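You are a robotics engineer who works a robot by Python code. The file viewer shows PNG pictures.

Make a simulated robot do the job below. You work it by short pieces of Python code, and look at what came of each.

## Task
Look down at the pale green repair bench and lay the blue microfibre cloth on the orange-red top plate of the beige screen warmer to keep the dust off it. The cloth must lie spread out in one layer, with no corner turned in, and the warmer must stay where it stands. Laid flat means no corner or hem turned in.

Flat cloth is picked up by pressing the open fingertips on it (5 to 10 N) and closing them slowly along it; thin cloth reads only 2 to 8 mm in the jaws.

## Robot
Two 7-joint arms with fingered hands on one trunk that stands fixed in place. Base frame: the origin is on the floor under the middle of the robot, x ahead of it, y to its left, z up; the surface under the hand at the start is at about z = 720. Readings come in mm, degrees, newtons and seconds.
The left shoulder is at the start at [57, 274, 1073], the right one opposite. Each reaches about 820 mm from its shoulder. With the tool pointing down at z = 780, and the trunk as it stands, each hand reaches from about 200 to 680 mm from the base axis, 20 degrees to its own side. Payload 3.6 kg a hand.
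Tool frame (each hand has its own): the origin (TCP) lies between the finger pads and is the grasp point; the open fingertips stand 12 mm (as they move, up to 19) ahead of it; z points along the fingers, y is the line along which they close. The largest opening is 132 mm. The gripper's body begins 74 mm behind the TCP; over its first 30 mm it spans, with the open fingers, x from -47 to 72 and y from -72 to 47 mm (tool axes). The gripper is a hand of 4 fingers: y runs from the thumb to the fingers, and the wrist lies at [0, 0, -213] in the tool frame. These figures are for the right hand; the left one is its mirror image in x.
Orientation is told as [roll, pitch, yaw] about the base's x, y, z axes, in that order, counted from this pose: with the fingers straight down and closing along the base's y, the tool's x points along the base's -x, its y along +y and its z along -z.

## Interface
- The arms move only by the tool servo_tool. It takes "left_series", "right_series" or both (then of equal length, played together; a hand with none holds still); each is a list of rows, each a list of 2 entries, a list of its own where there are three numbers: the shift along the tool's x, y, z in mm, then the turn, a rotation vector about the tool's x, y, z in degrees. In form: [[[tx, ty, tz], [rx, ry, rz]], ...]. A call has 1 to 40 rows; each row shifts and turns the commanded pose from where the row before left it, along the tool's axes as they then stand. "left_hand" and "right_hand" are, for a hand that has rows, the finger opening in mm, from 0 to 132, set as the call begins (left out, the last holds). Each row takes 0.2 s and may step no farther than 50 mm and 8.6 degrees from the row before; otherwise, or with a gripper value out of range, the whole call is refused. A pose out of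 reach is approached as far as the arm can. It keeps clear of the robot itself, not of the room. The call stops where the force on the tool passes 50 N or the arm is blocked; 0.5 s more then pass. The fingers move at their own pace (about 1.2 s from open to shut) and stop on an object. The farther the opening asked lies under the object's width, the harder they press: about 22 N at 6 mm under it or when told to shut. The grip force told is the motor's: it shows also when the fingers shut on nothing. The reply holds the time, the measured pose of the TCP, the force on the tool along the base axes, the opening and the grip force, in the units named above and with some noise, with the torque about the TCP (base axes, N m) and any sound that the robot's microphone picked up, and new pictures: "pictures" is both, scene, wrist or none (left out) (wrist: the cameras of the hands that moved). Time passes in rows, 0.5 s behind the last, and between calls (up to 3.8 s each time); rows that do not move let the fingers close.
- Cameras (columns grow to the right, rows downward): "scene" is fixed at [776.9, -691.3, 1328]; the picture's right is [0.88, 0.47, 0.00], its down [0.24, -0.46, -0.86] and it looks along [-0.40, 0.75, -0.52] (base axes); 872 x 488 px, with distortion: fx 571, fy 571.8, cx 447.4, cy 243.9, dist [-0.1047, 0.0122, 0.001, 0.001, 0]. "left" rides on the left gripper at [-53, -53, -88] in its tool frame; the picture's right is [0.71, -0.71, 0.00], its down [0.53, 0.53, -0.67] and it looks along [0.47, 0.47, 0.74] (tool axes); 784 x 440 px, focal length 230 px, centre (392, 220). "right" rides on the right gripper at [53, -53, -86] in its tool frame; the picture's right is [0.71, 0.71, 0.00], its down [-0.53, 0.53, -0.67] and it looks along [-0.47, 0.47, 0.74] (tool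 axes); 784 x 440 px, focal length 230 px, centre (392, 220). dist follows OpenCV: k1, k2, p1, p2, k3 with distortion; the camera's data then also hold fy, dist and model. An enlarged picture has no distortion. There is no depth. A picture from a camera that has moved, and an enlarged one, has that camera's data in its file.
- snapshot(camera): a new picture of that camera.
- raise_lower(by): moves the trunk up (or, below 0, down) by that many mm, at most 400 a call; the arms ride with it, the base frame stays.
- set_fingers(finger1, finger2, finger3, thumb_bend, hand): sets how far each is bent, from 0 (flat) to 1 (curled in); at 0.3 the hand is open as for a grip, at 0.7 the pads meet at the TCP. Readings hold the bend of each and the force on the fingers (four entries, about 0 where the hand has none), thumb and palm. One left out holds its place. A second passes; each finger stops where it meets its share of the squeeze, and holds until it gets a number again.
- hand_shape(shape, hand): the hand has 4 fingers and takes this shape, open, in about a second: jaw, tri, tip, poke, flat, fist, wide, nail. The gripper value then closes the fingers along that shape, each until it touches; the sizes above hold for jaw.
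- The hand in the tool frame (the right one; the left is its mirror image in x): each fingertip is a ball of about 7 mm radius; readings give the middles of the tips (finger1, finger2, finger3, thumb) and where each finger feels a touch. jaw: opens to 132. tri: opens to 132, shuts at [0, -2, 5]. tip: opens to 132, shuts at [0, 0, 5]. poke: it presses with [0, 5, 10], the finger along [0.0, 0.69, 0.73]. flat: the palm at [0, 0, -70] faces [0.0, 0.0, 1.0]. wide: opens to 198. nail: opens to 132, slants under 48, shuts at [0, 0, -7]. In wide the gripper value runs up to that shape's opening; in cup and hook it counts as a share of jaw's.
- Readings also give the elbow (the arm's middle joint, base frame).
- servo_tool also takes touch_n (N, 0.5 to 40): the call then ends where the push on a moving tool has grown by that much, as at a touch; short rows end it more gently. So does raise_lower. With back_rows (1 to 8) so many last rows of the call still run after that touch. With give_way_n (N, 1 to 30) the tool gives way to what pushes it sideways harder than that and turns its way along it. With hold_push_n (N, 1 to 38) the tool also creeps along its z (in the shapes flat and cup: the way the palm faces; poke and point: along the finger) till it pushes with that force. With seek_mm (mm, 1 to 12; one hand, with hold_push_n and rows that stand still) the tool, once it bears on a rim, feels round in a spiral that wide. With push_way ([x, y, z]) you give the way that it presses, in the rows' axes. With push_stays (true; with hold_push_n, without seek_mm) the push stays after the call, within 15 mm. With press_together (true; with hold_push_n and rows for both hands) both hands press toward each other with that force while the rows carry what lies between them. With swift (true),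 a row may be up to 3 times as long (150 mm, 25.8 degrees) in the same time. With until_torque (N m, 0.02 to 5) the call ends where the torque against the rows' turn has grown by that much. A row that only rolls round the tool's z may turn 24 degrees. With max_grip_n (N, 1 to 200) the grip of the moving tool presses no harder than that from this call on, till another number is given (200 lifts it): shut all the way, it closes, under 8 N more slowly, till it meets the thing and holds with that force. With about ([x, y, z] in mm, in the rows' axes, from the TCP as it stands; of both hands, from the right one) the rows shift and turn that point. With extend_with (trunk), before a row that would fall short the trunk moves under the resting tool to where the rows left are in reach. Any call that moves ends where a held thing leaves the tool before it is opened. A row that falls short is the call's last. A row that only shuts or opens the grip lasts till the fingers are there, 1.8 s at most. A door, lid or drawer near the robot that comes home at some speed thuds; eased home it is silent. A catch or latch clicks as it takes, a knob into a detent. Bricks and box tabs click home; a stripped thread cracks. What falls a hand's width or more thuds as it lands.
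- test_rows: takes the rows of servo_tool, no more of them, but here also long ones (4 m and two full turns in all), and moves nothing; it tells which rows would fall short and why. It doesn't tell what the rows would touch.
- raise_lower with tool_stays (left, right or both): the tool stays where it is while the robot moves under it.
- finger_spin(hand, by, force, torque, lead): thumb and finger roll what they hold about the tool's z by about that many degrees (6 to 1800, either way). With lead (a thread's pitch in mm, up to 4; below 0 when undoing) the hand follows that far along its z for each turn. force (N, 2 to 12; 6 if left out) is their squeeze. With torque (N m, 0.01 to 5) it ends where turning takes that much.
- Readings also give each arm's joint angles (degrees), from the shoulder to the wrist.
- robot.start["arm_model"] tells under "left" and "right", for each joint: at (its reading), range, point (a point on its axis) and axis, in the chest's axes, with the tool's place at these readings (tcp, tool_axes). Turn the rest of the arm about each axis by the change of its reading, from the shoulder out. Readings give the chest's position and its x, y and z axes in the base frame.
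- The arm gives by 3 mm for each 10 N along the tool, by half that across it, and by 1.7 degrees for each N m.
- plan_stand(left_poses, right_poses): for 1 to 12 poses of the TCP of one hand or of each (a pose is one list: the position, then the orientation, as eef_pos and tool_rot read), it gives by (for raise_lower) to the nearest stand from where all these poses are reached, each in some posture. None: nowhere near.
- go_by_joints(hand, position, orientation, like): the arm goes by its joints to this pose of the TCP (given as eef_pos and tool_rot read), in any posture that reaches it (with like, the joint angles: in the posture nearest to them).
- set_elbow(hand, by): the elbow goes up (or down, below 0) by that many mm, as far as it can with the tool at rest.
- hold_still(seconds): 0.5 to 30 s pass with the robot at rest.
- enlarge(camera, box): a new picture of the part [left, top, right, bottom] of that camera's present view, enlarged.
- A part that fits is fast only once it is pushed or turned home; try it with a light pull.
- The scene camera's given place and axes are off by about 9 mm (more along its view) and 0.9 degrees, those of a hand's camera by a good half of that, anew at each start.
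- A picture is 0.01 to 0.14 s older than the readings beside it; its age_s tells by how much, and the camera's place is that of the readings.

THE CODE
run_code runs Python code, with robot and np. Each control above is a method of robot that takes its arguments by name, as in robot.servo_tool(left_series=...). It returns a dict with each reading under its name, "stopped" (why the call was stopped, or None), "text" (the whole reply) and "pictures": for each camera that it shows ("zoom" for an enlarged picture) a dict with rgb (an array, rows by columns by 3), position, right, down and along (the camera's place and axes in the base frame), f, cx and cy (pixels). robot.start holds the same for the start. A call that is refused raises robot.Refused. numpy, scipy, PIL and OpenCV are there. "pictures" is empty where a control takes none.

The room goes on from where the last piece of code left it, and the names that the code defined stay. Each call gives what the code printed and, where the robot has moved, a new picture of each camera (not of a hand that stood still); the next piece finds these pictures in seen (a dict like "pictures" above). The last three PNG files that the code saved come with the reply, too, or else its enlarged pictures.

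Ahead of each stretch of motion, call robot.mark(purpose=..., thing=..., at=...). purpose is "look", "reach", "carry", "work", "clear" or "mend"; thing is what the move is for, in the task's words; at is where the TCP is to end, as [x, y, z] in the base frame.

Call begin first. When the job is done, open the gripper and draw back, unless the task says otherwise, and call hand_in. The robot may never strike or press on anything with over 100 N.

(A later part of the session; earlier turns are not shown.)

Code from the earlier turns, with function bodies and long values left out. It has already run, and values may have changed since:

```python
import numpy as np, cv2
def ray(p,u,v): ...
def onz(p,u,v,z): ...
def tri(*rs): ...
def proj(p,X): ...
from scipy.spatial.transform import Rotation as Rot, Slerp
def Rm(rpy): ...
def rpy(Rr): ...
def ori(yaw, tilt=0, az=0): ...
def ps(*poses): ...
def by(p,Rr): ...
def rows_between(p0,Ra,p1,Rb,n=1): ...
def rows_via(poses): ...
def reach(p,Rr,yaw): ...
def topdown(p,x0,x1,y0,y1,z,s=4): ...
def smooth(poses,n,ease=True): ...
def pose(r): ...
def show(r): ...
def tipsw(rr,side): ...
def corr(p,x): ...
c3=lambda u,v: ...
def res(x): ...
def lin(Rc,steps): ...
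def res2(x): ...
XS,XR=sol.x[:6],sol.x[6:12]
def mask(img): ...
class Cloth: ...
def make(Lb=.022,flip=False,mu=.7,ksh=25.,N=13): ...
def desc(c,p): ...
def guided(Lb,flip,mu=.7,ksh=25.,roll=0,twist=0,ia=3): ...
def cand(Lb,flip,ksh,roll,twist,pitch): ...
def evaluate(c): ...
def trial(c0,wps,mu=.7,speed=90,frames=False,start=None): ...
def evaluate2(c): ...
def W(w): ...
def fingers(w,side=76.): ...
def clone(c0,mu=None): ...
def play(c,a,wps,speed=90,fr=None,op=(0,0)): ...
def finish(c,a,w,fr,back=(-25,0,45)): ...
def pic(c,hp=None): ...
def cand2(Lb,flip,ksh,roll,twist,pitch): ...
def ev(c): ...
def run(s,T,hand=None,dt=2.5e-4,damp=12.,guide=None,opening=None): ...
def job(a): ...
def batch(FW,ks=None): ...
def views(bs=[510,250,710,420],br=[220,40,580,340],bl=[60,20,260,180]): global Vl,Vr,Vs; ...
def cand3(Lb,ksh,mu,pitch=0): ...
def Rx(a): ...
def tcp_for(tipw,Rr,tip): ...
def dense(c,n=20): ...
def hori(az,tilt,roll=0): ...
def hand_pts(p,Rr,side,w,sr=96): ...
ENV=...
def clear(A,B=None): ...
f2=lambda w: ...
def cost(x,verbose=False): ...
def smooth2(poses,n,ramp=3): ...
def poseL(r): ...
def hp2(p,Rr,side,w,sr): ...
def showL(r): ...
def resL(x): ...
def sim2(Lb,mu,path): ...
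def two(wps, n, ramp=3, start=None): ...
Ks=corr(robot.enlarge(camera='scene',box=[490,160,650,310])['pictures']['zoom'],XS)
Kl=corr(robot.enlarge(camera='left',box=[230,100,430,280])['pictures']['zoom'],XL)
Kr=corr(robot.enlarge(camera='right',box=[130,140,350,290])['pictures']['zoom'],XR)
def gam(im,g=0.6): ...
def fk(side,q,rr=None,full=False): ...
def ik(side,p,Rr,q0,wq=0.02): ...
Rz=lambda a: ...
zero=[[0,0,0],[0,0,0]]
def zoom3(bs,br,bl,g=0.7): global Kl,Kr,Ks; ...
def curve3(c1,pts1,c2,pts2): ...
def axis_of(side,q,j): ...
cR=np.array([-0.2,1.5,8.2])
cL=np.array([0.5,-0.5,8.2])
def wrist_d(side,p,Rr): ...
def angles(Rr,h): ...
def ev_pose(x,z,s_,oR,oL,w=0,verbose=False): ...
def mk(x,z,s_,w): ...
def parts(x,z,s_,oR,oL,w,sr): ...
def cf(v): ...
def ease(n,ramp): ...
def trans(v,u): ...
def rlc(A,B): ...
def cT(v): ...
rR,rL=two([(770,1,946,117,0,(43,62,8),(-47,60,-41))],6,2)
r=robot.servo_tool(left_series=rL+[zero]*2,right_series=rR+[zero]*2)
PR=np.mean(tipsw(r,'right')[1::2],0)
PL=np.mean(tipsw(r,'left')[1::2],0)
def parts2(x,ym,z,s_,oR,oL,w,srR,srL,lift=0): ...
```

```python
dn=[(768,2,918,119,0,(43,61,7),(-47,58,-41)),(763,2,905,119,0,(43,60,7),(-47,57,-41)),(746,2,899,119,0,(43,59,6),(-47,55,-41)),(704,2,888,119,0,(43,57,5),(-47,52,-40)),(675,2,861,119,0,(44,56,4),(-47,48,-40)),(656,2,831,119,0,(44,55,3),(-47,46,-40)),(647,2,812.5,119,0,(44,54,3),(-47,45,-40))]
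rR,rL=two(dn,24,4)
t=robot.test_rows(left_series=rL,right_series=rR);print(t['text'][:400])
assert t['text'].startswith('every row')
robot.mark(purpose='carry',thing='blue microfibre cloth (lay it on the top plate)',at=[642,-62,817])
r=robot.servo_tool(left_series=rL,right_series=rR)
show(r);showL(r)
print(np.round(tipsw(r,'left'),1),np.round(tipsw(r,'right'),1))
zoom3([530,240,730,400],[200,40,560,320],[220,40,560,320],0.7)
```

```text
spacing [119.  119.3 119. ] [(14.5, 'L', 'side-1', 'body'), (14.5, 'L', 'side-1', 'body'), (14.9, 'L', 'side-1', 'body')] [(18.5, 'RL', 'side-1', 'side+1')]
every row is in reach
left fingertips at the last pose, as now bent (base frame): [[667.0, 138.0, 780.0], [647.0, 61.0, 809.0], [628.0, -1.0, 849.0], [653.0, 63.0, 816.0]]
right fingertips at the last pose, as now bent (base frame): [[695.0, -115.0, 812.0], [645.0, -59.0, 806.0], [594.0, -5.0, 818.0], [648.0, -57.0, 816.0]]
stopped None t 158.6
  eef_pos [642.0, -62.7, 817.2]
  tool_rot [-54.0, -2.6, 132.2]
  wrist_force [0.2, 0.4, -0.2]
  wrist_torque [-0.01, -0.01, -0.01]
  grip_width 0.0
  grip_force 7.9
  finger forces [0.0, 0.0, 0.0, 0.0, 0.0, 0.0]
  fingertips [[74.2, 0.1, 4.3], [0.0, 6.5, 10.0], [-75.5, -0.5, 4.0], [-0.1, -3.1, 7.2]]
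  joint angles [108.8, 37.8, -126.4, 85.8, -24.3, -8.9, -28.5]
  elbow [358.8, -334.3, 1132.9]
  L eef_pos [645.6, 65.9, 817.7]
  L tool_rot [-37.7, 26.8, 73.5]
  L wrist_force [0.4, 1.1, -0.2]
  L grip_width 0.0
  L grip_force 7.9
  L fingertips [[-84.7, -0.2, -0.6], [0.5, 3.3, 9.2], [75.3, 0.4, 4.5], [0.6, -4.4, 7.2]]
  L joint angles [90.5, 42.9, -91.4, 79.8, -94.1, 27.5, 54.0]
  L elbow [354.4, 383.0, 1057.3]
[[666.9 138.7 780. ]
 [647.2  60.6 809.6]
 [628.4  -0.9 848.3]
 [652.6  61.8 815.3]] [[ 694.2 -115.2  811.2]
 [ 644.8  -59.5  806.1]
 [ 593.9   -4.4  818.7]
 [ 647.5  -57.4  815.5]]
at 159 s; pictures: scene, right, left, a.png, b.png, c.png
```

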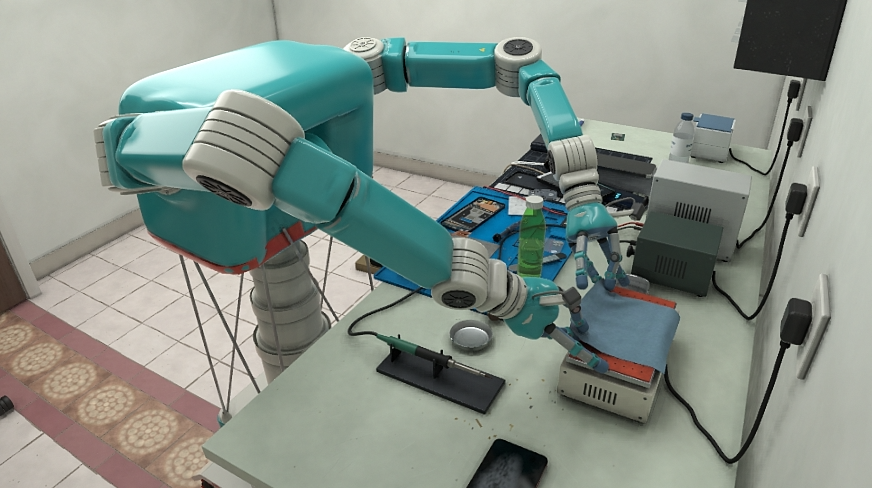

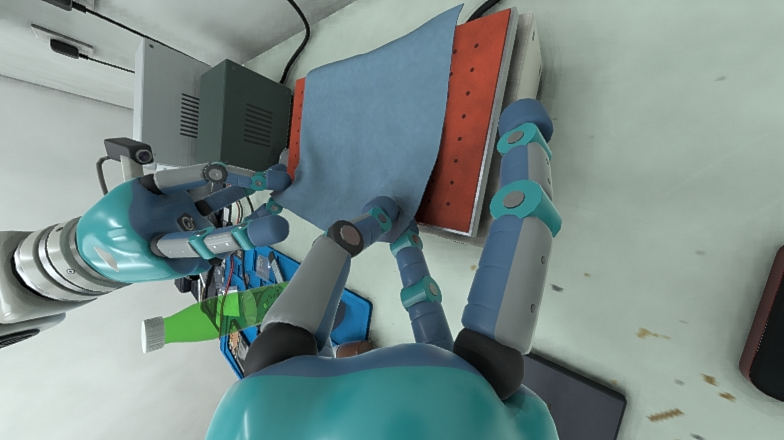

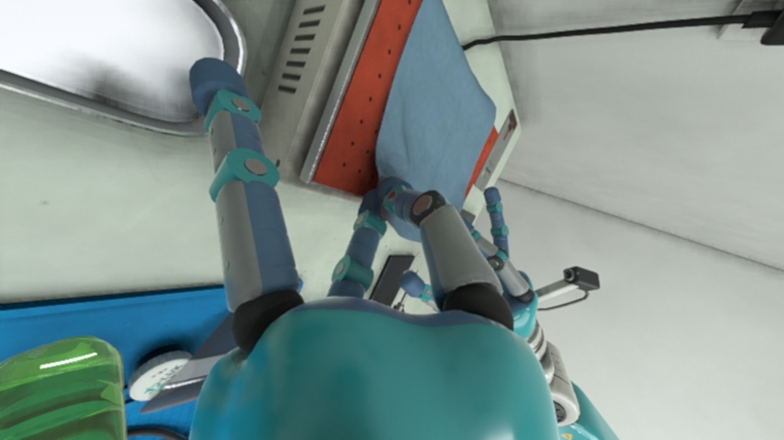

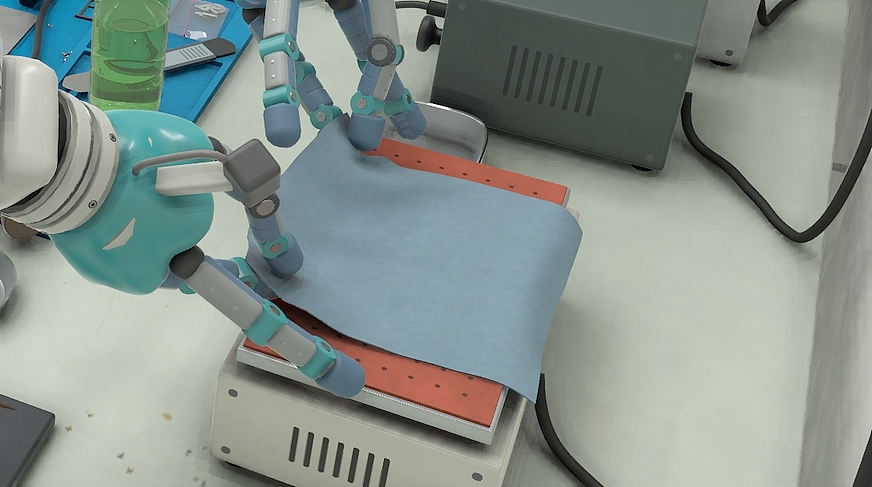

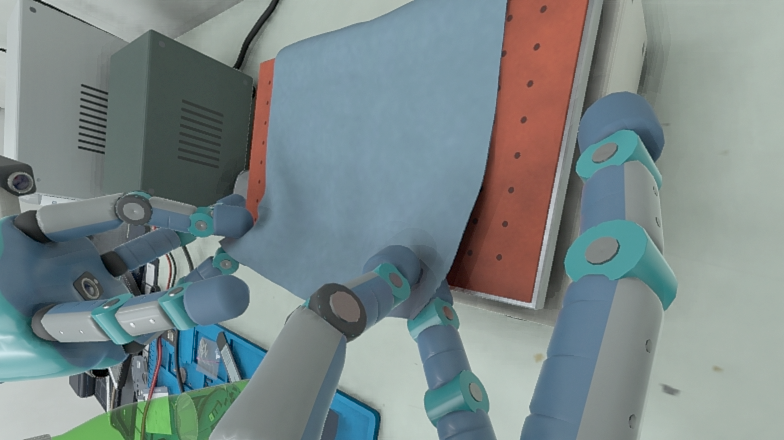

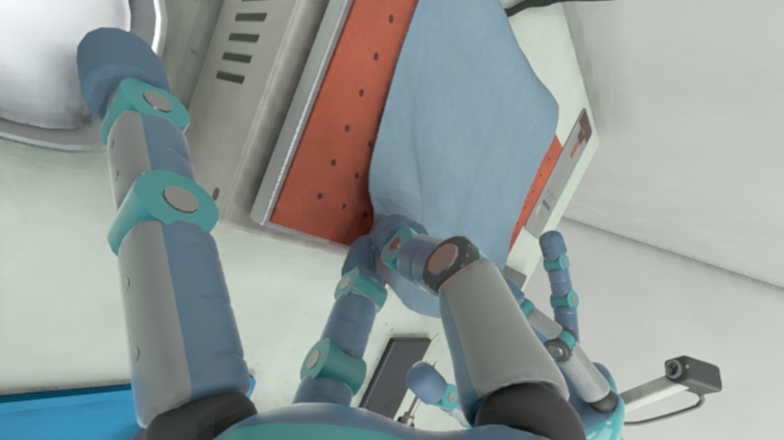

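```python
print('FR',tri(ray(Ks,536,405),ray(corr(seen['right'],XR),463,4)))
zoom3([570,265,640,315],[245,150,325,220],[345,165,435,235],0.6)
for X in tipsw(r,'left'): print(np.round(X,1),np.round(proj(Ks,X)),np.round(proj(Kr,X)),np.round(proj(Kl,X)))
```

```text
FR (array([770.4, -70.6, 789.4]), [1.3644455484627986, 1.3644455484628253])
[666.9 138.7 780. ] [624. 166.] [356. 126.] [-635. -490.]
[647.2  60.6 809.6] [414. 231.] [407. 253.] [338. 226.]
[628.4  -0.9 848.3] [216. 201.] [330. 465.] [821. 597.]
[652.6  61.8 815.3] [454. 207.] [367. 209.] [396. 192.]
at 159 s; pictures: a.png, b.png, c.png
```

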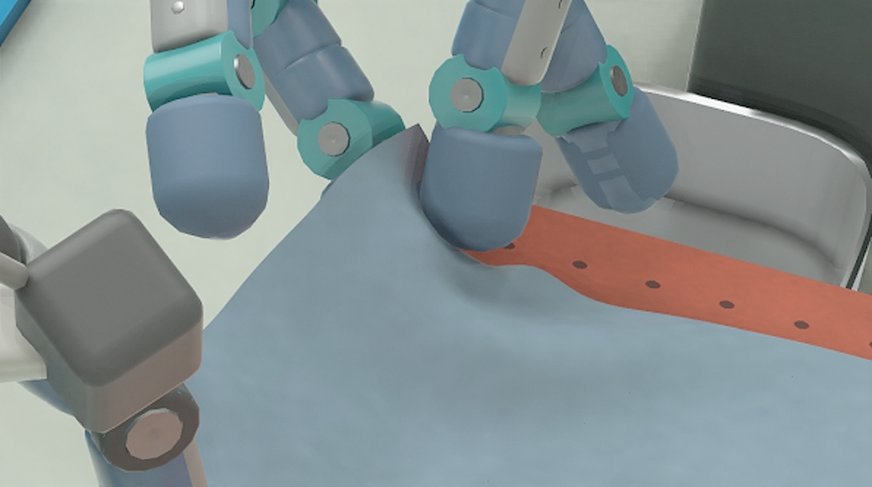

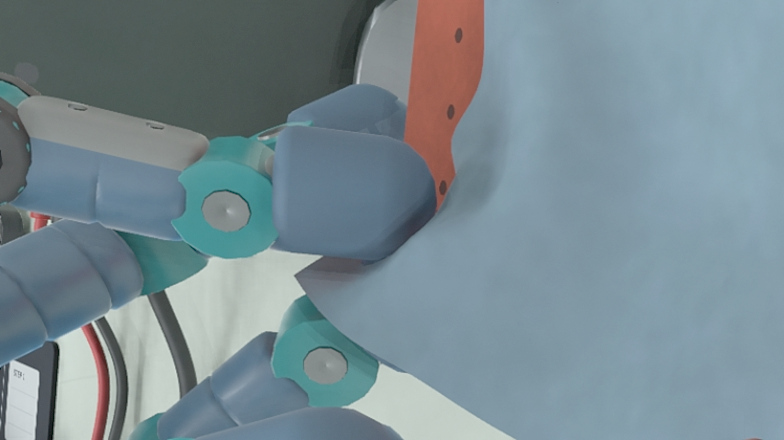

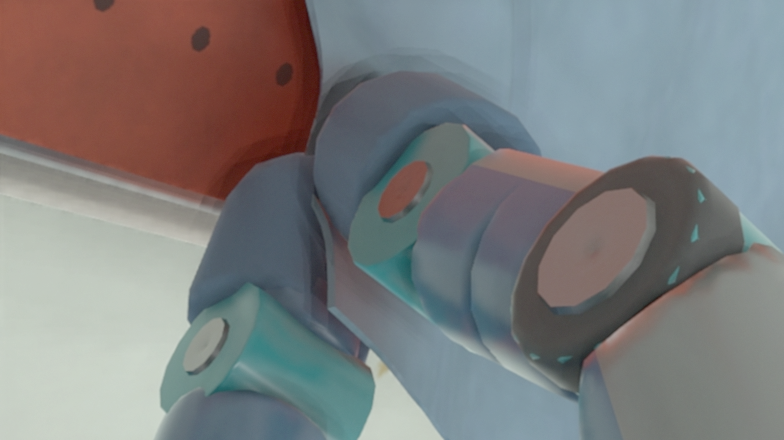

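```python
pL0,RL0=poseL(r)
p1=pL0+np.array([-2,7,2.5])
for p_,w in ((pL0,0),(p1,26),(pL0+[-16,30,2],26)):
    print(clear(None,hand_pts(p_,RL0,'left',w,90))[:3] if False else sorted((round(float((np.linalg.norm(H[0]-np.clip(H[0],lo,hi),axis=1)-H[1]).min()),1),k) for H in [hand_pts(p_,RL0,'left',w,90)] for k,(lo,hi) in ENV.items())[:4])
rowsL,_=smooth2([(pL0,RL0),(p1,RL0)],5,2)
robot.mark(purpose='clear',thing='blue microfibre cloth (let go of its left corner)',at=p1.tolist())
r=robot.servo_tool(left_series=[zero]+rowsL,left_hand=28)
showL(r);print(r['stopped'],r['right_wrist_force'],r['left_finger forces'])
zoom3([560,255,660,335],[225,135,335,235],[325,145,455,255],0.6)
```

```text
[(6.8, 'plate'), (23.0, 'body'), (27.5, 'tray'), (29.6, 'cap')]
[(7.7, 'plate'), (20.2, 'body'), (30.0, 'tray'), (31.5, 'cap')]
[(18.5, 'cap'), (19.8, 'plate'), (25.4, 'body'), (26.9, 'bottle')]
  L eef_pos [642.7, 71.8, 820.7]
  L tool_rot [-37.7, 26.8, 73.5]
  L wrist_force [0.2, -0.4, 0.6]
  L grip_width 28.5
  L grip_force 0.0
  L fingertips [[-96.0, -0.2, -9.6], [0.2, 21.1, 4.7], [92.5, 0.4, -5.9], [0.2, -21.0, 5.2]]
  L joint angles [90.4, 44.4, -91.4, 81.3, -94.3, 27.5, 54.2]
  L elbow [353.0, 386.9, 1062.7]
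None [0.7, -0.3, 0.0] [0.0, 0.0, 0.1, 0.0, 0.0, 0.0]
at 161 s; pictures: scene, left, a.png, b.png, c.png
```

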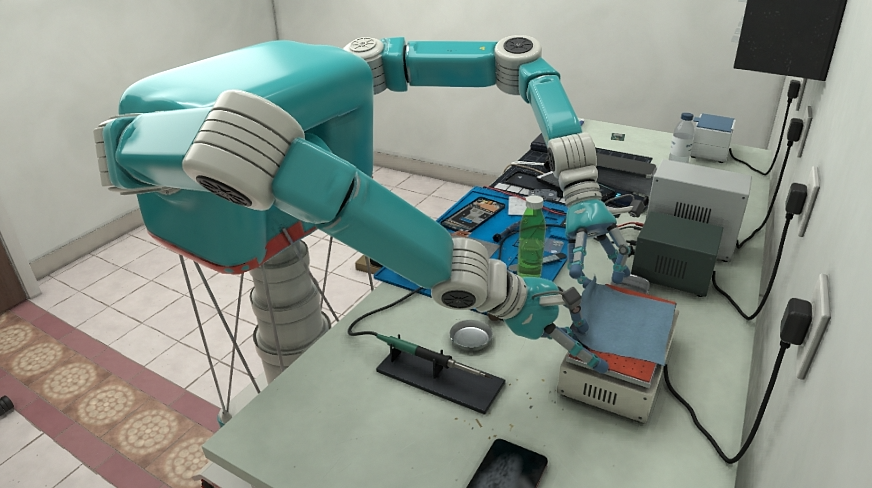

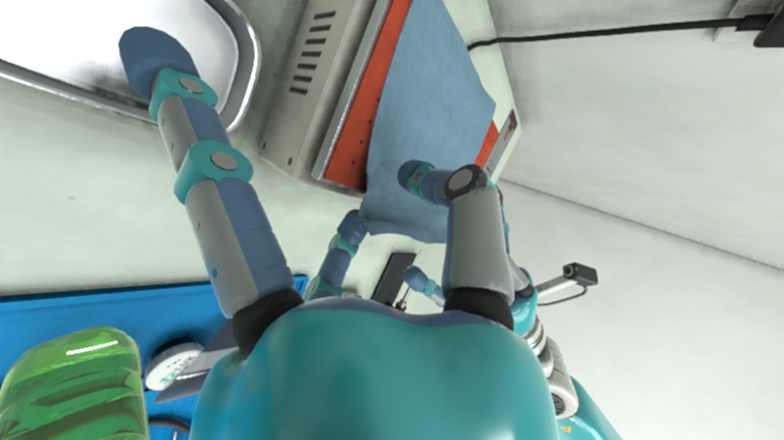

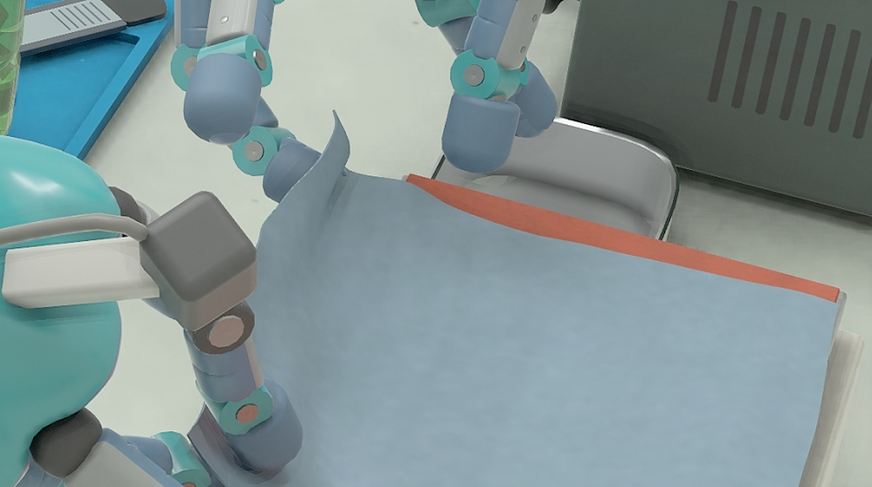

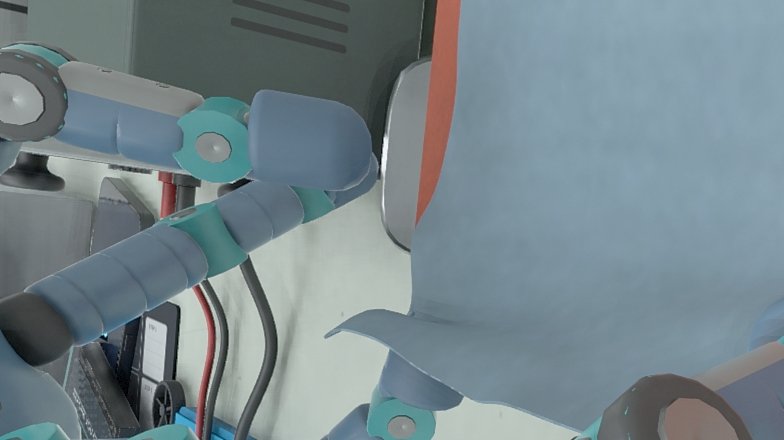

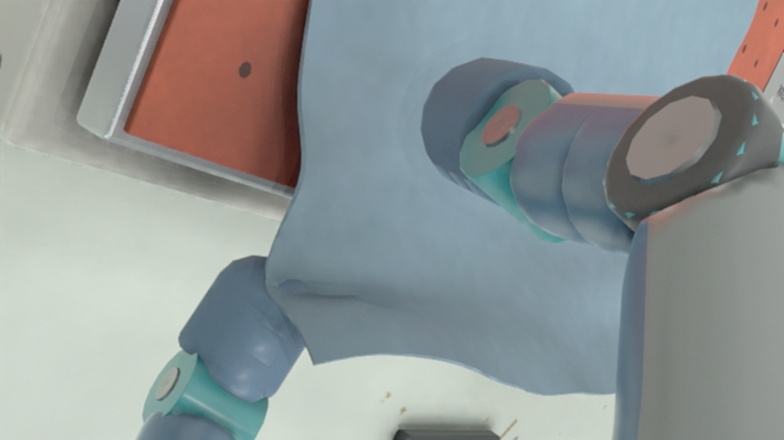

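```python
pL0,RL0=poseL(r)
p1=pL0+np.array([-1.5,14,0])
rowsL=rows_between(pL0,RL0,p1,RL0,7)
robot.mark(purpose='mend',thing='blue microfibre cloth (free its corner from the left fingertip)',at=p1.tolist())
r=robot.servo_tool(left_series=rowsL+[zero]*2,touch_n=4)
showL(r);print(r['stopped'],r['right_wrist_force'],r['left_finger forces'],r['right_eef_pos'],r['right_fingertips'])
zoom3([540,250,700,390],[200,100,440,280],[300,120,480,280],0.6)
```

```text
L eef_pos [641.2, 81.9, 820.3]
  L tool_rot [-37.7, 26.9, 73.3]
  L wrist_force [0.1, -1.7, 0.5]
  L grip_width 26.7
  L grip_force 0.0
  L fingertips [[-96.0, -0.2, -9.6], [-0.3, 20.5, 5.0], [92.5, 0.4, -5.9], [0.2, -21.0, 5.2]]
  L joint angles [89.9, 45.9, -91.2, 82.6, -94.2, 27.3, 53.6]
  L elbow [350.1, 399.1, 1059.2]
stopped in row 8 (left hand): the force on the tool changed by as much as was asked; the commanded pose now lies on the row's line, as far along as the tool got [0.0, 2.1, -0.8] [0.0, 0.1, 0.0, 0.0, 0.1, 0.0] [641.1, -59.9, 818.0] [[74.2, 0.1, 4.3], [0.0, 6.5, 10.0], [-75.5, -0.5, 4.0], [-0.1, -3.1, 7.2]]
at 163 s; pictures: scene, left, a.png, b.png, c.png
```

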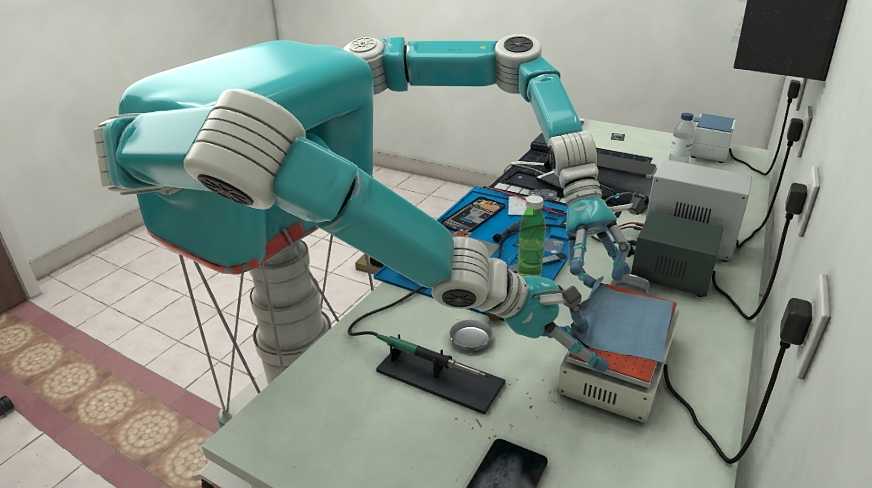

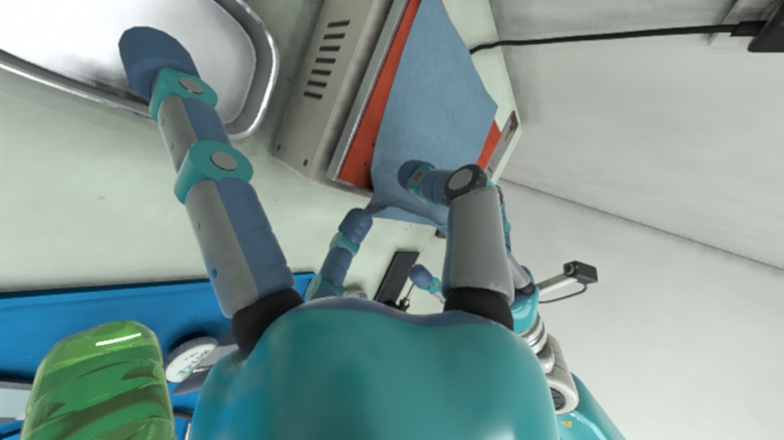

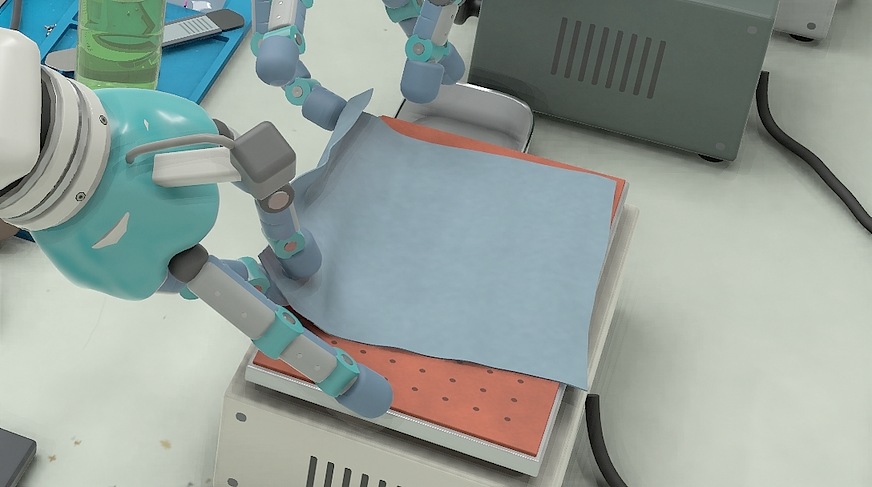

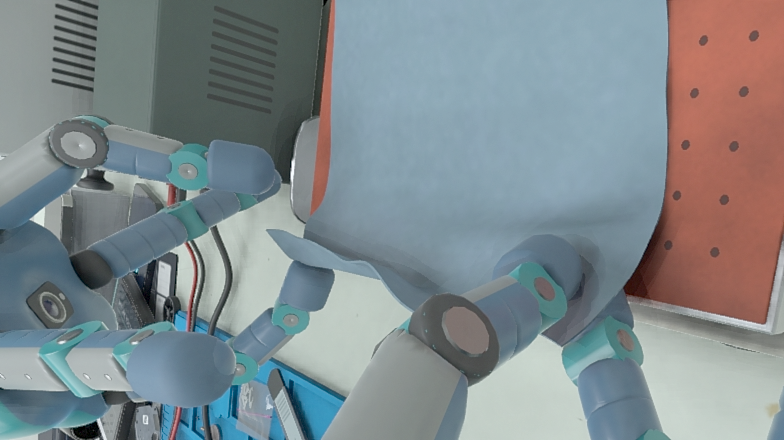

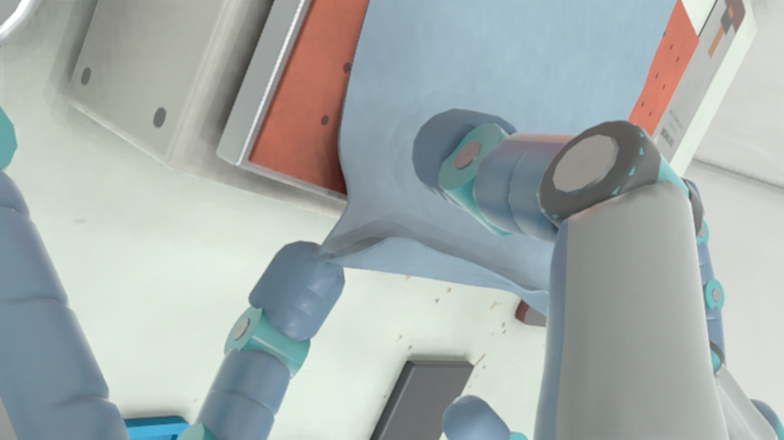

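```python
zoom3([575,265,625,300],[235,190,305,245],[335,190,395,240],0.5)
for X in tipsw(r,'left'): print(np.round(X,1),np.round(proj(Ks,X)),np.round(proj(Kr,X)),np.round(proj(Kl,X)))
```

```text
[661.3 168.9 783.7] [793.  79.] [ 343. -143.] [-1214. -1098.]
[626.5  78.8 805.5] [339. 231.] [468. 156.] [395. 269.]
[614.3   5.9 866.1] [103.  84.] [111. 442.] [1390.  815.]
[661.2  79.8 828.2] [665. 143.] [ 287. -171.] [847. -89.]
at 163 s; pictures: a.png, b.png, c.png
```

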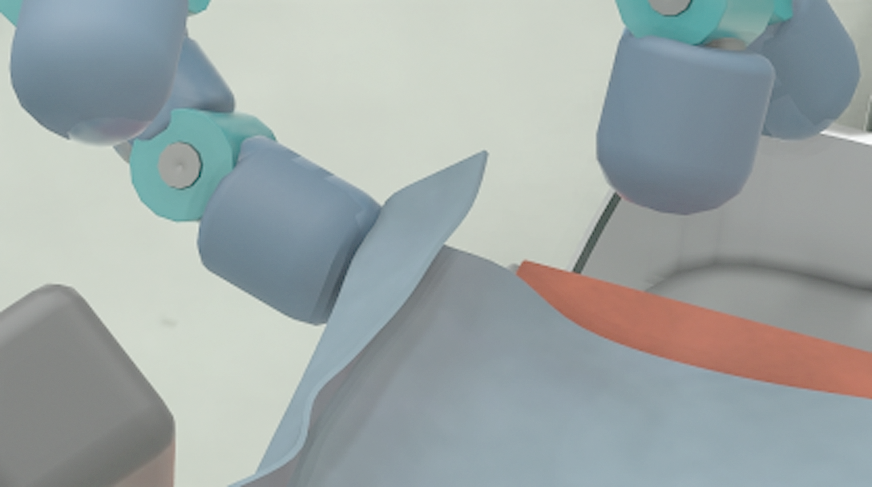

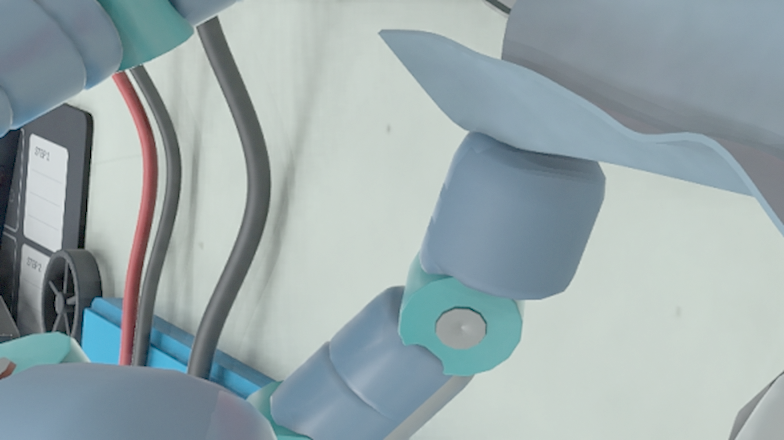

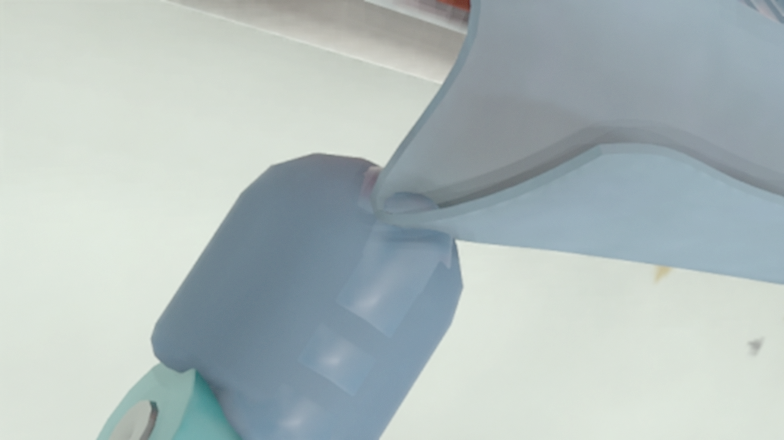

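```python
pL0,RL0=poseL(r)
att=tri(ray(Kl,405,205),ray(Kr,472,135),ray(Ks,381,205));print('attach',att,RL0.T@(att[0]-pL0))
a0=tri(ray(Ks,235,195),ray(Kr,490,275),ray(Kl,265,395));a1=tri(ray(Ks,345,258),ray(Kr,535,165),ray(Kl,365,205));print(a0,a1)
ax=a1[0]-a0[0];ax/=np.linalg.norm(ax);print('link axis',np.round(ax,2),np.round(RL0.T@ax,2))
PR=np.mean(tipsw(r,'right')[1::2],0);T=PR-att[0];print(np.linalg.norm(T));T/=np.linalg.norm(T);print('pull in tool',np.round(RL0.T@T,2))
aT=RL0.T@(att[0]-pL0);axT=RL0.T@ax
HR=hand_pts(*pose(r),'right',0,78)
for o in ((-47,45,-40),(-55,45,0),(-65,45,0),(-65,50,15),(-75,50,0),(-75,55,-15),(-60,45,25),(-80,58,0),(-70,55,10)):
    Rn=hori(*o);pn=att[0]-Rn@aT;q,e=ik('left',pn,Rn,r['left_joint angles'])
    c=clear(HR,hand_pts(pn,Rn,'left',28,96))
    print(o,np.round(Rn.T@T,2),'angle to link',round(np.degrees(np.arccos(axT@(Rn.T@T)))),'turn',round(np.degrees(Rot.from_matrix(RL0.T@Rn).magnitude())),np.round(q),round(e,1),[k for k in c if k[1]!='R'][:3])
```

```text
attach (array([630.1,  81.4, 806.2]), [1.2799447491041955, 2.40883603133426, 2.2396842325922868]) [-3.2 17.   4.8]
(array([613. ,  81.9, 801.9]), [2.314990683082144, 2.3738856994027056, 1.4138650368867676]) (array([627.5,  78.1, 799.8]), [2.3228237160680507, 2.565012907365338, 1.5294446830215114])
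link axis [ 1.  -0.2 -0.1] [-0.1 -0.7  0.7]
138.01955658583748
pull in tool [ 0.8 -0.1  0.5]
(-47, 45, -40) [ 0.8 -0.1  0.5] angle to link 70 turn 0 [ 90.  46. -91.  82. -93.  27.  53.] 0.0 [(10.1, 'L', 'f2tip', 'plate'), (20.6, 'L', 'f2tip', 'body'), (27.0, 'L', 'side-1', 'tray')]
(-55, 45, 0) [ 0.5 -0.7  0.6] angle to link 34 turn 46 [ 85.  45. -83.  80. -84.  32.  -6.] 0.0 [(9.2, 'L', 'f2tip', 'plate'), (18.7, 'L', 'f2tip', 'body'), (25.5, 'RL', 'side-1', 'side+1')]
(-65, 45, 0) [ 0.3 -0.7  0.6] angle to link 24 turn 54 [ 79.  42. -72.  73. -75.  42. -29.] 0.0 [(9.0, 'L', 'f2tip', 'plate'), (18.6, 'L', 'f2tip', 'body'), (40.9, 'RL', 'side-1', 'side+1')]
(-65, 50, 15) [ 0.1 -0.7  0.7] angle to link 14 turn 68 [ 111.   36. -136.   76. -136.  -24.   56.] 0.0 [(7.8, 'L', 'f2tip', 'plate'), (16.6, 'L', 'f2', 'body'), (32.9, 'L', 'body', 'cap')]
(-75, 50, 0) [ 0.1 -0.7  0.7] angle to link 15 turn 62 [ 73.  39. -61.  65. -68.  51. -50.] 0.0 [(8.7, 'L', 'f2tip', 'plate'), (17.1, 'L', 'f2', 'body'), (46.5, 'L', 'side+1', 'bottle')]
(-75, 55, -15) [ 0.3 -0.5  0.8] angle to link 26 turn 49 [ 70.  38. -57.  64. -65.  50. -40.] 0.0 [(9.5, 'L', 'f2tip', 'plate'), (17.9, 'L', 'f2', 'body'), (48.9, 'RL', 'side-1', 'side+1')]
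(-60, 45, 25) [ 0.1 -0.8  0.6] angle to link 11 turn 74 [ 116.   32. -141.   78. -135.  -20.   53.] 0.0 [(7.6, 'L', 'f2tip', 'plate'), (17.5, 'L', 'f2', 'body'), (29.0, 'L', 'body', 'cap')]
(-80, 58, 0) [ 0.1 -0.6  0.8] angle to link 15 turn 66 [ 102.   35. -132.   60. -144.  -46.   67.] 0.0 [(7.1, 'L', 'f2', 'plate'), (14.7, 'L', 'f2', 'body'), (39.2, 'L', 'side+1', 'bottle')]
(-70, 55, 10) [ 0.1 -0.6  0.8] angle to link 15 turn 67 [ 107.   38. -132.   72. -139.  -31.   57.] 0.0 [(7.5, 'L', 'f2', 'plate'), (15.5, 'L', 'f2', 'body'), (37.2, 'L', 'body', 'bottle')]
at 163 s; pictures: none, as the robot has not moved
```

```python
Rn=hori(-74,50,2);A0=att[0]+np.array([0.5,-1.5,0.5])
sl=Slerp([0,1],Rot.from_matrix([RL0,Rn]));u=ease(13,3);pts=[]
for t in u:
    Rt=sl(t).as_matrix();pts.append((att[0]*(1-t)+A0*t-Rt@aT,Rt))
for d in (2,5,8,11,13): pts.append((A0+np.array([-0.12,1,0])*d-Rn@aT,Rn))
rowsL=rows_via(pts)
print(sorted(k for p in pts for k in clear(HR,hand_pts(*p,'left',28,96)) if k[1]!='R')[:2],min(rlc(HR,hand_pts(*p,'left',28,96)) for p in pts))
t=robot.test_rows(left_series=rowsL);print(t['text'][:300])
assert t['text'].startswith('every row')
robot.mark(purpose='mend',thing='blue microfibre cloth (unhook its hem from the left fingertip)',at=pts[-1][0].tolist())
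r=robot.servo_tool(left_series=rowsL,touch_n=4)
showL(r);print(r['stopped'],r['right_wrist_force'],r['left_finger forces'],r['right_eef_pos'],r['right_fingertips'])
zoom3([540,250,700,390],[200,100,440,280],[300,120,480,280],0.6)
```

```text
[(8.3, 'L', 'f2tip', 'plate'), (8.4, 'L', 'f2tip', 'plate')] 19.760243030817428
every row is in reach
left fingertips at the last pose, as now bent (base frame): [[718.0, 117.0, 832.0], [625.0, 94.0, 804.0], [537.0, 67.0, 824.0], [631.0, 69.0, 835.0]]
  L eef_pos [627.4, 73.1, 824.3]
  L tool_rot [-50.5, -1.7, 14.6]
  L wrist_force [1.0, -3.1, 0.1]
  L grip_width 27.7
  L grip_force 0.0
  L fingertips [[-96.0, -0.2, -9.6], [0.2, 20.7, 5.6], [92.5, 0.4, -5.9], [0.2, -21.0, 5.2]]
  L joint angles [74.4, 41.0, -64.7, 67.8, -64.9, 47.1, -51.4]
  L elbow [342.3, 394.7, 982.9]
stopped in row 17 (left hand): the force on the tool changed by as much as was asked; the commanded pose now lies on the row's line, as far along as the tool got [0.9, 4.1, -1.3] [0.0, 0.0, 0.0, 0.0, 0.1, 0.0] [640.3, -57.5, 818.5] [[74.2, 0.1, 4.3], [0.0, 6.5, 10.0], [-75.5, -0.5, 4.0], [-0.1, -3.1, 7.2]]
at 167 s; pictures: scene, left, a.png, b.png, c.png
```

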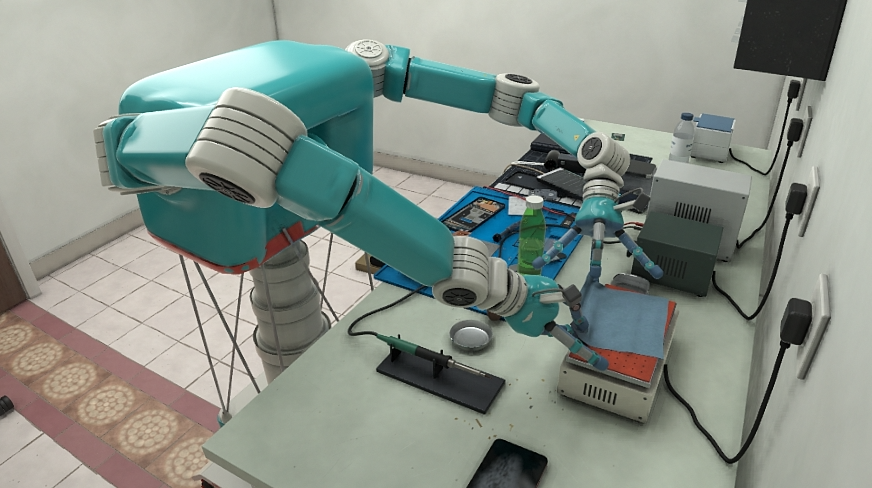

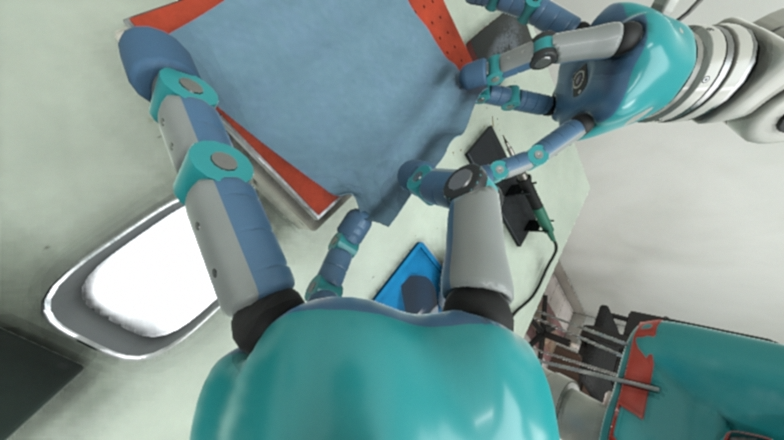

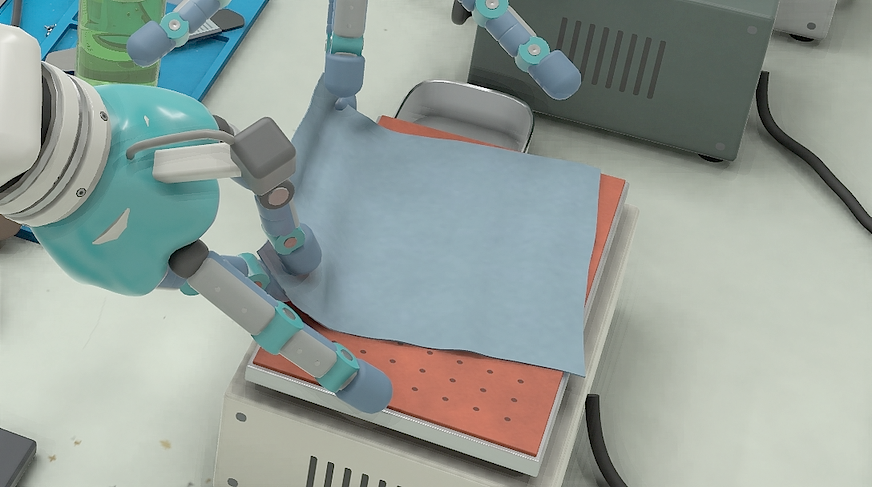

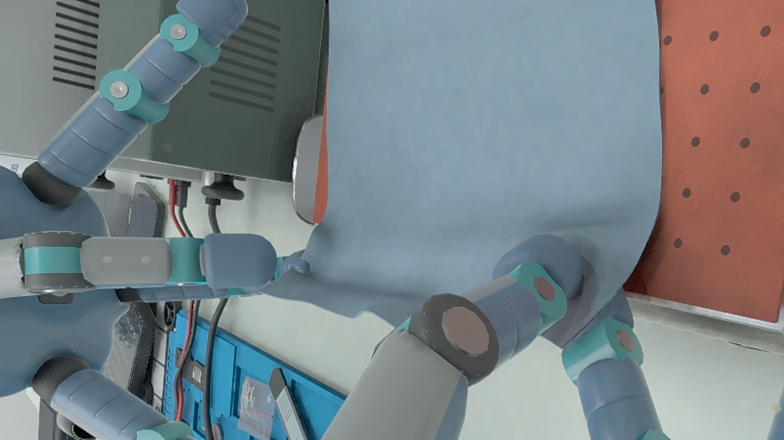

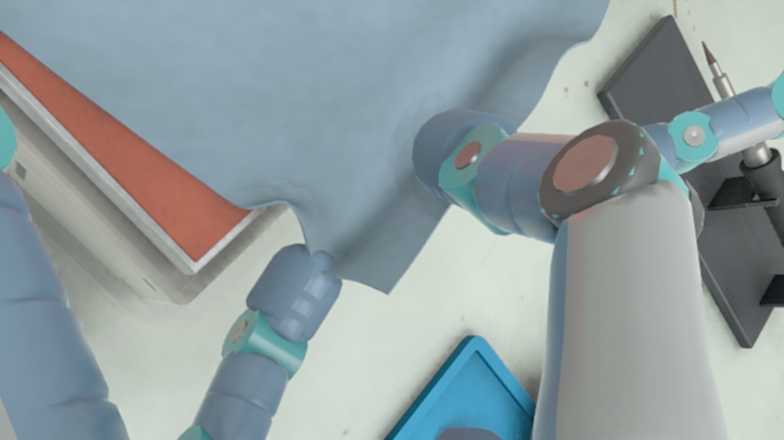

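```python
zoom3([578,265,628,300],[245,195,315,250],[335,190,395,240],0.5)
h=robot.hold_still(seconds=1.0);print(h['left_wrist_force'],h['right_wrist_force'],h['left_eef_pos'],h['right_eef_pos'],h['left_finger forces'],h['left_fingertips'])
print(h['text'])
```

```text
[0.9, -3.9, 0.3] [0.3, 4.0, -0.2] [627.3, 73.0, 824.3] [640.3, -57.4, 818.5] [0.0, 0.0, 0.0, 0.0, 0.0, 0.0] [[-96.0, -0.2, -9.6], [0.2, 20.7, 5.6], [92.5, 0.4, -5.9], [0.2, -21.0, 5.2]]
time_s: 167.8
left_eef_pos: [627.3, 73.0, 824.3]
left_tool_rot: [-50.3, -1.6, 14.5]
left_wrist_force: [0.9, -3.9, 0.3]
left_mean force: [0.43, -3.46, 0.29]
left_wrist_torque: [-0.09, 0.01, 0.04]
left_grip_width: 28.1
left_grip_force: 0.1
left_shape: tip
left_bend: [0.04, 0.61, 0.09, 0.62]
left_finger forces: [0.0, 0.0, 0.0, 0.0, 0.0, 0.0]
left_fingertips: [[-96.0, -0.2, -9.6], [0.2, 20.7, 5.6], [92.5, 0.4, -5.9], [0.2, -21.0, 5.2]]
left_joint angles: [74.6, 40.8, -64.8, 67.5, -64.9, 47.5, -51.3]
left_elbow: [342.8, 395.3, 984.1]
right_eef_pos: [640.3, -57.4, 818.5]
right_tool_rot: [-54.0, -2.6, 132.3]
right_wrist_force: [0.3, 4.0, -0.2]
right_mean force: [-0.18, 3.51, -0.11]
right_wrist_torque: [0.04, 0.03, 0.01]
right_grip_width: 0.0
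right_grip_force: 7.9
right_shape: tip
right_bend: [0.28, 0.65, 0.28, 0.7]
right_finger forces: [0.1, 0.0, 0.1, 0.1, 0.0, 0.0]
right_fingertips: [[74.2, 0.1, 4.3], [0.0, 6.5, 10.0], [-75.5, -0.5, 4.0], [-0.1, -3.1, 7.2]]
right_joint angles: [109.2, 37.1, -126.7, 85.9, -23.9, -9.2, -28.3]
right_elbow: [356.0, -331.3, 1133.1]
trunk travel left (down, up): [-309.0, 367.0]
chest position: [19.6, -0.2, 1031.5]
chest axes: [[0.9959, 0.0, -0.0901], [0.0, 1.0, 0.0], [0.0901, 0.0, 0.9959]]
at 168 s; pictures: scene, a.png, b.png, c.png
```

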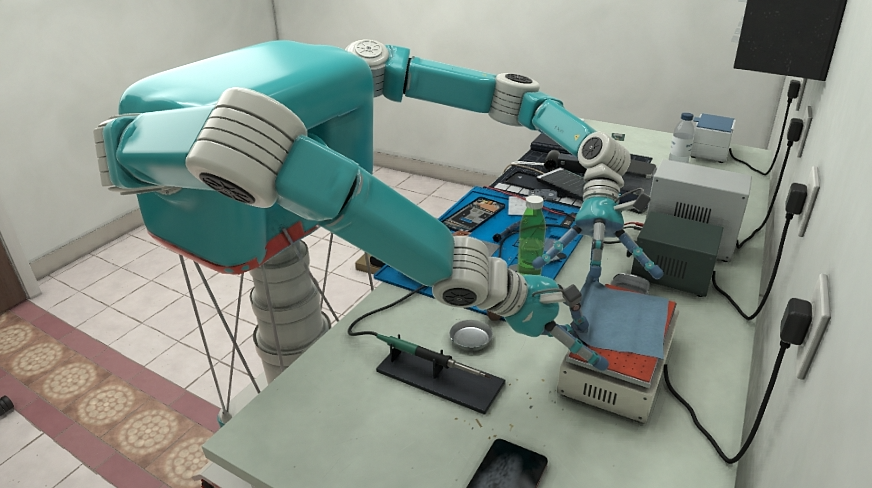

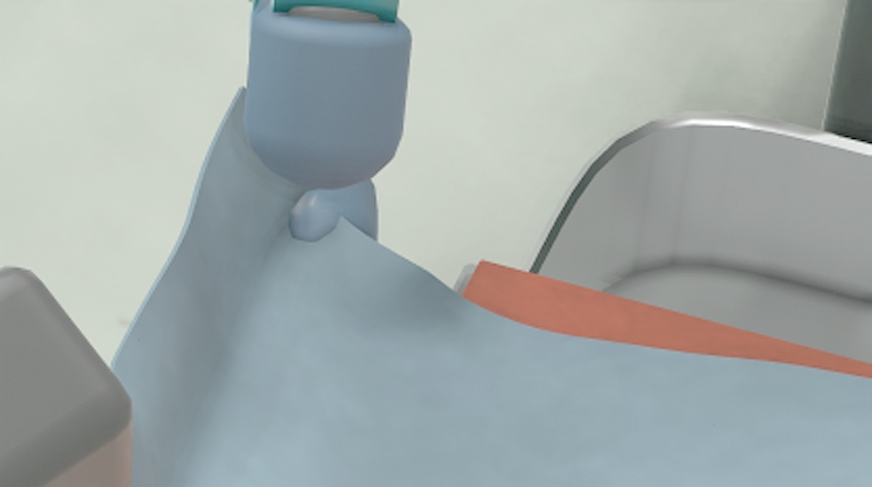

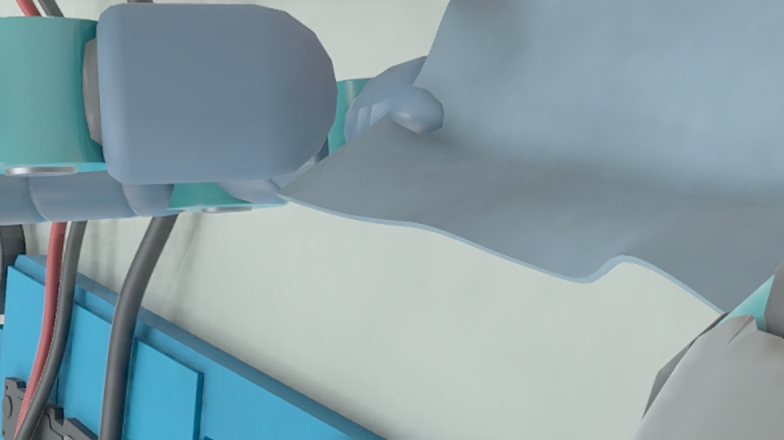

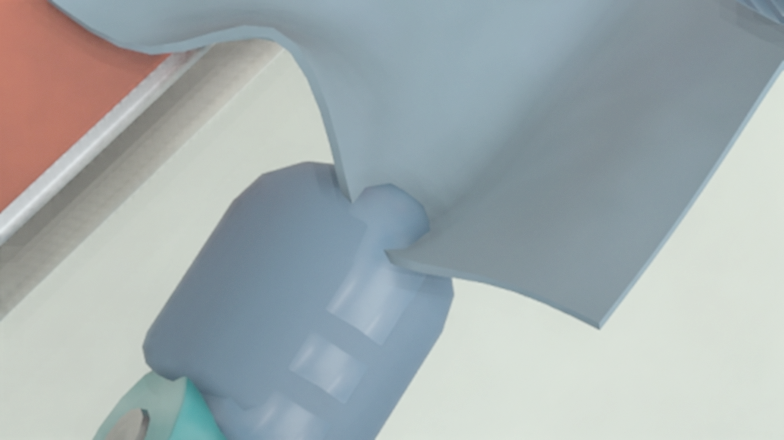

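```python
r=h
pL0,RL0=poseL(r);aT=np.array([0.2,20.7,5.6]);A0=pL0+RL0@aT;print(A0)
Rn=hori(-80,12,0)
sl=Slerp([0,1],Rot.from_matrix([RL0,Rn]));u=ease(10,2);pts=[]
for t in u:
    Rt=sl(t).as_matrix();pts.append((A0-Rt@aT,Rt))
for d in (2,4,6): pts.append((A0+np.array([-0.1,1,0])*d-Rn@aT,Rn))
rowsL=rows_via(pts);HR=hand_pts(*pose(r),'right',0,78)
print(sorted(k for p in pts for k in clear(HR,hand_pts(*p,'left',28,96)) if k[1]!='R')[:2],min(rlc(HR,hand_pts(*p,'left',28,96)) for p in pts))
t=robot.test_rows(left_series=rowsL);print(t['text'][:300])
assert t['text'].startswith('every row')
robot.mark(purpose='mend',thing='blue microfibre cloth (peel its hem off the left fingertip)',at=pts[-1][0].tolist())
r=robot.servo_tool(left_series=rowsL,touch_n=6)
showL(r);print(r['stopped'],r['right_wrist_force'],r['left_finger forces'],r['right_eef_pos'],r['right_fingertips'])
zoom3([540,250,700,390],[200,140,400,280],[320,160,440,260],0.6)
```

```text
[625.4  81.7 804.8]
[(10.4, 'L', 'f2', 'plate'), (10.5, 'L', 'f2tip', 'plate')] 33.997052543647655
every row is in reach
left fingertips at the last pose, as now bent (base frame): [[724.0, 90.0, 823.0], [626.0, 90.0, 803.0], [539.0, 56.0, 818.0], [634.0, 50.0, 812.0]]
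  L eef_pos [629.9, 68.7, 814.1]
  L tool_rot [-11.9, -0.4, 10.1]
  L wrist_force [0.7, -5.4, 0.4]
  L grip_width 26.8
  L grip_force 0.0
  L fingertips [[-96.0, -0.2, -9.6], [0.0, 19.1, 4.8], [92.5, 0.4, -5.9], [0.2, -21.0, 5.2]]
  L joint angles [94.5, 21.5, -82.1, 40.6, -74.6, 75.4, -44.0]
  L elbow [373.1, 261.2, 1047.9]
None [-0.8, 4.9, -0.5] [0.0, 0.1, 0.1, 0.1, 0.0, 0.0] [639.8, -57.0, 818.4] [[74.2, 0.1, 4.3], [0.0, 6.5, 10.0], [-75.5, -0.5, 4.0], [-0.1, -3.1, 7.2]]
at 171 s; pictures: scene, left, a.png, b.png, c.png
```

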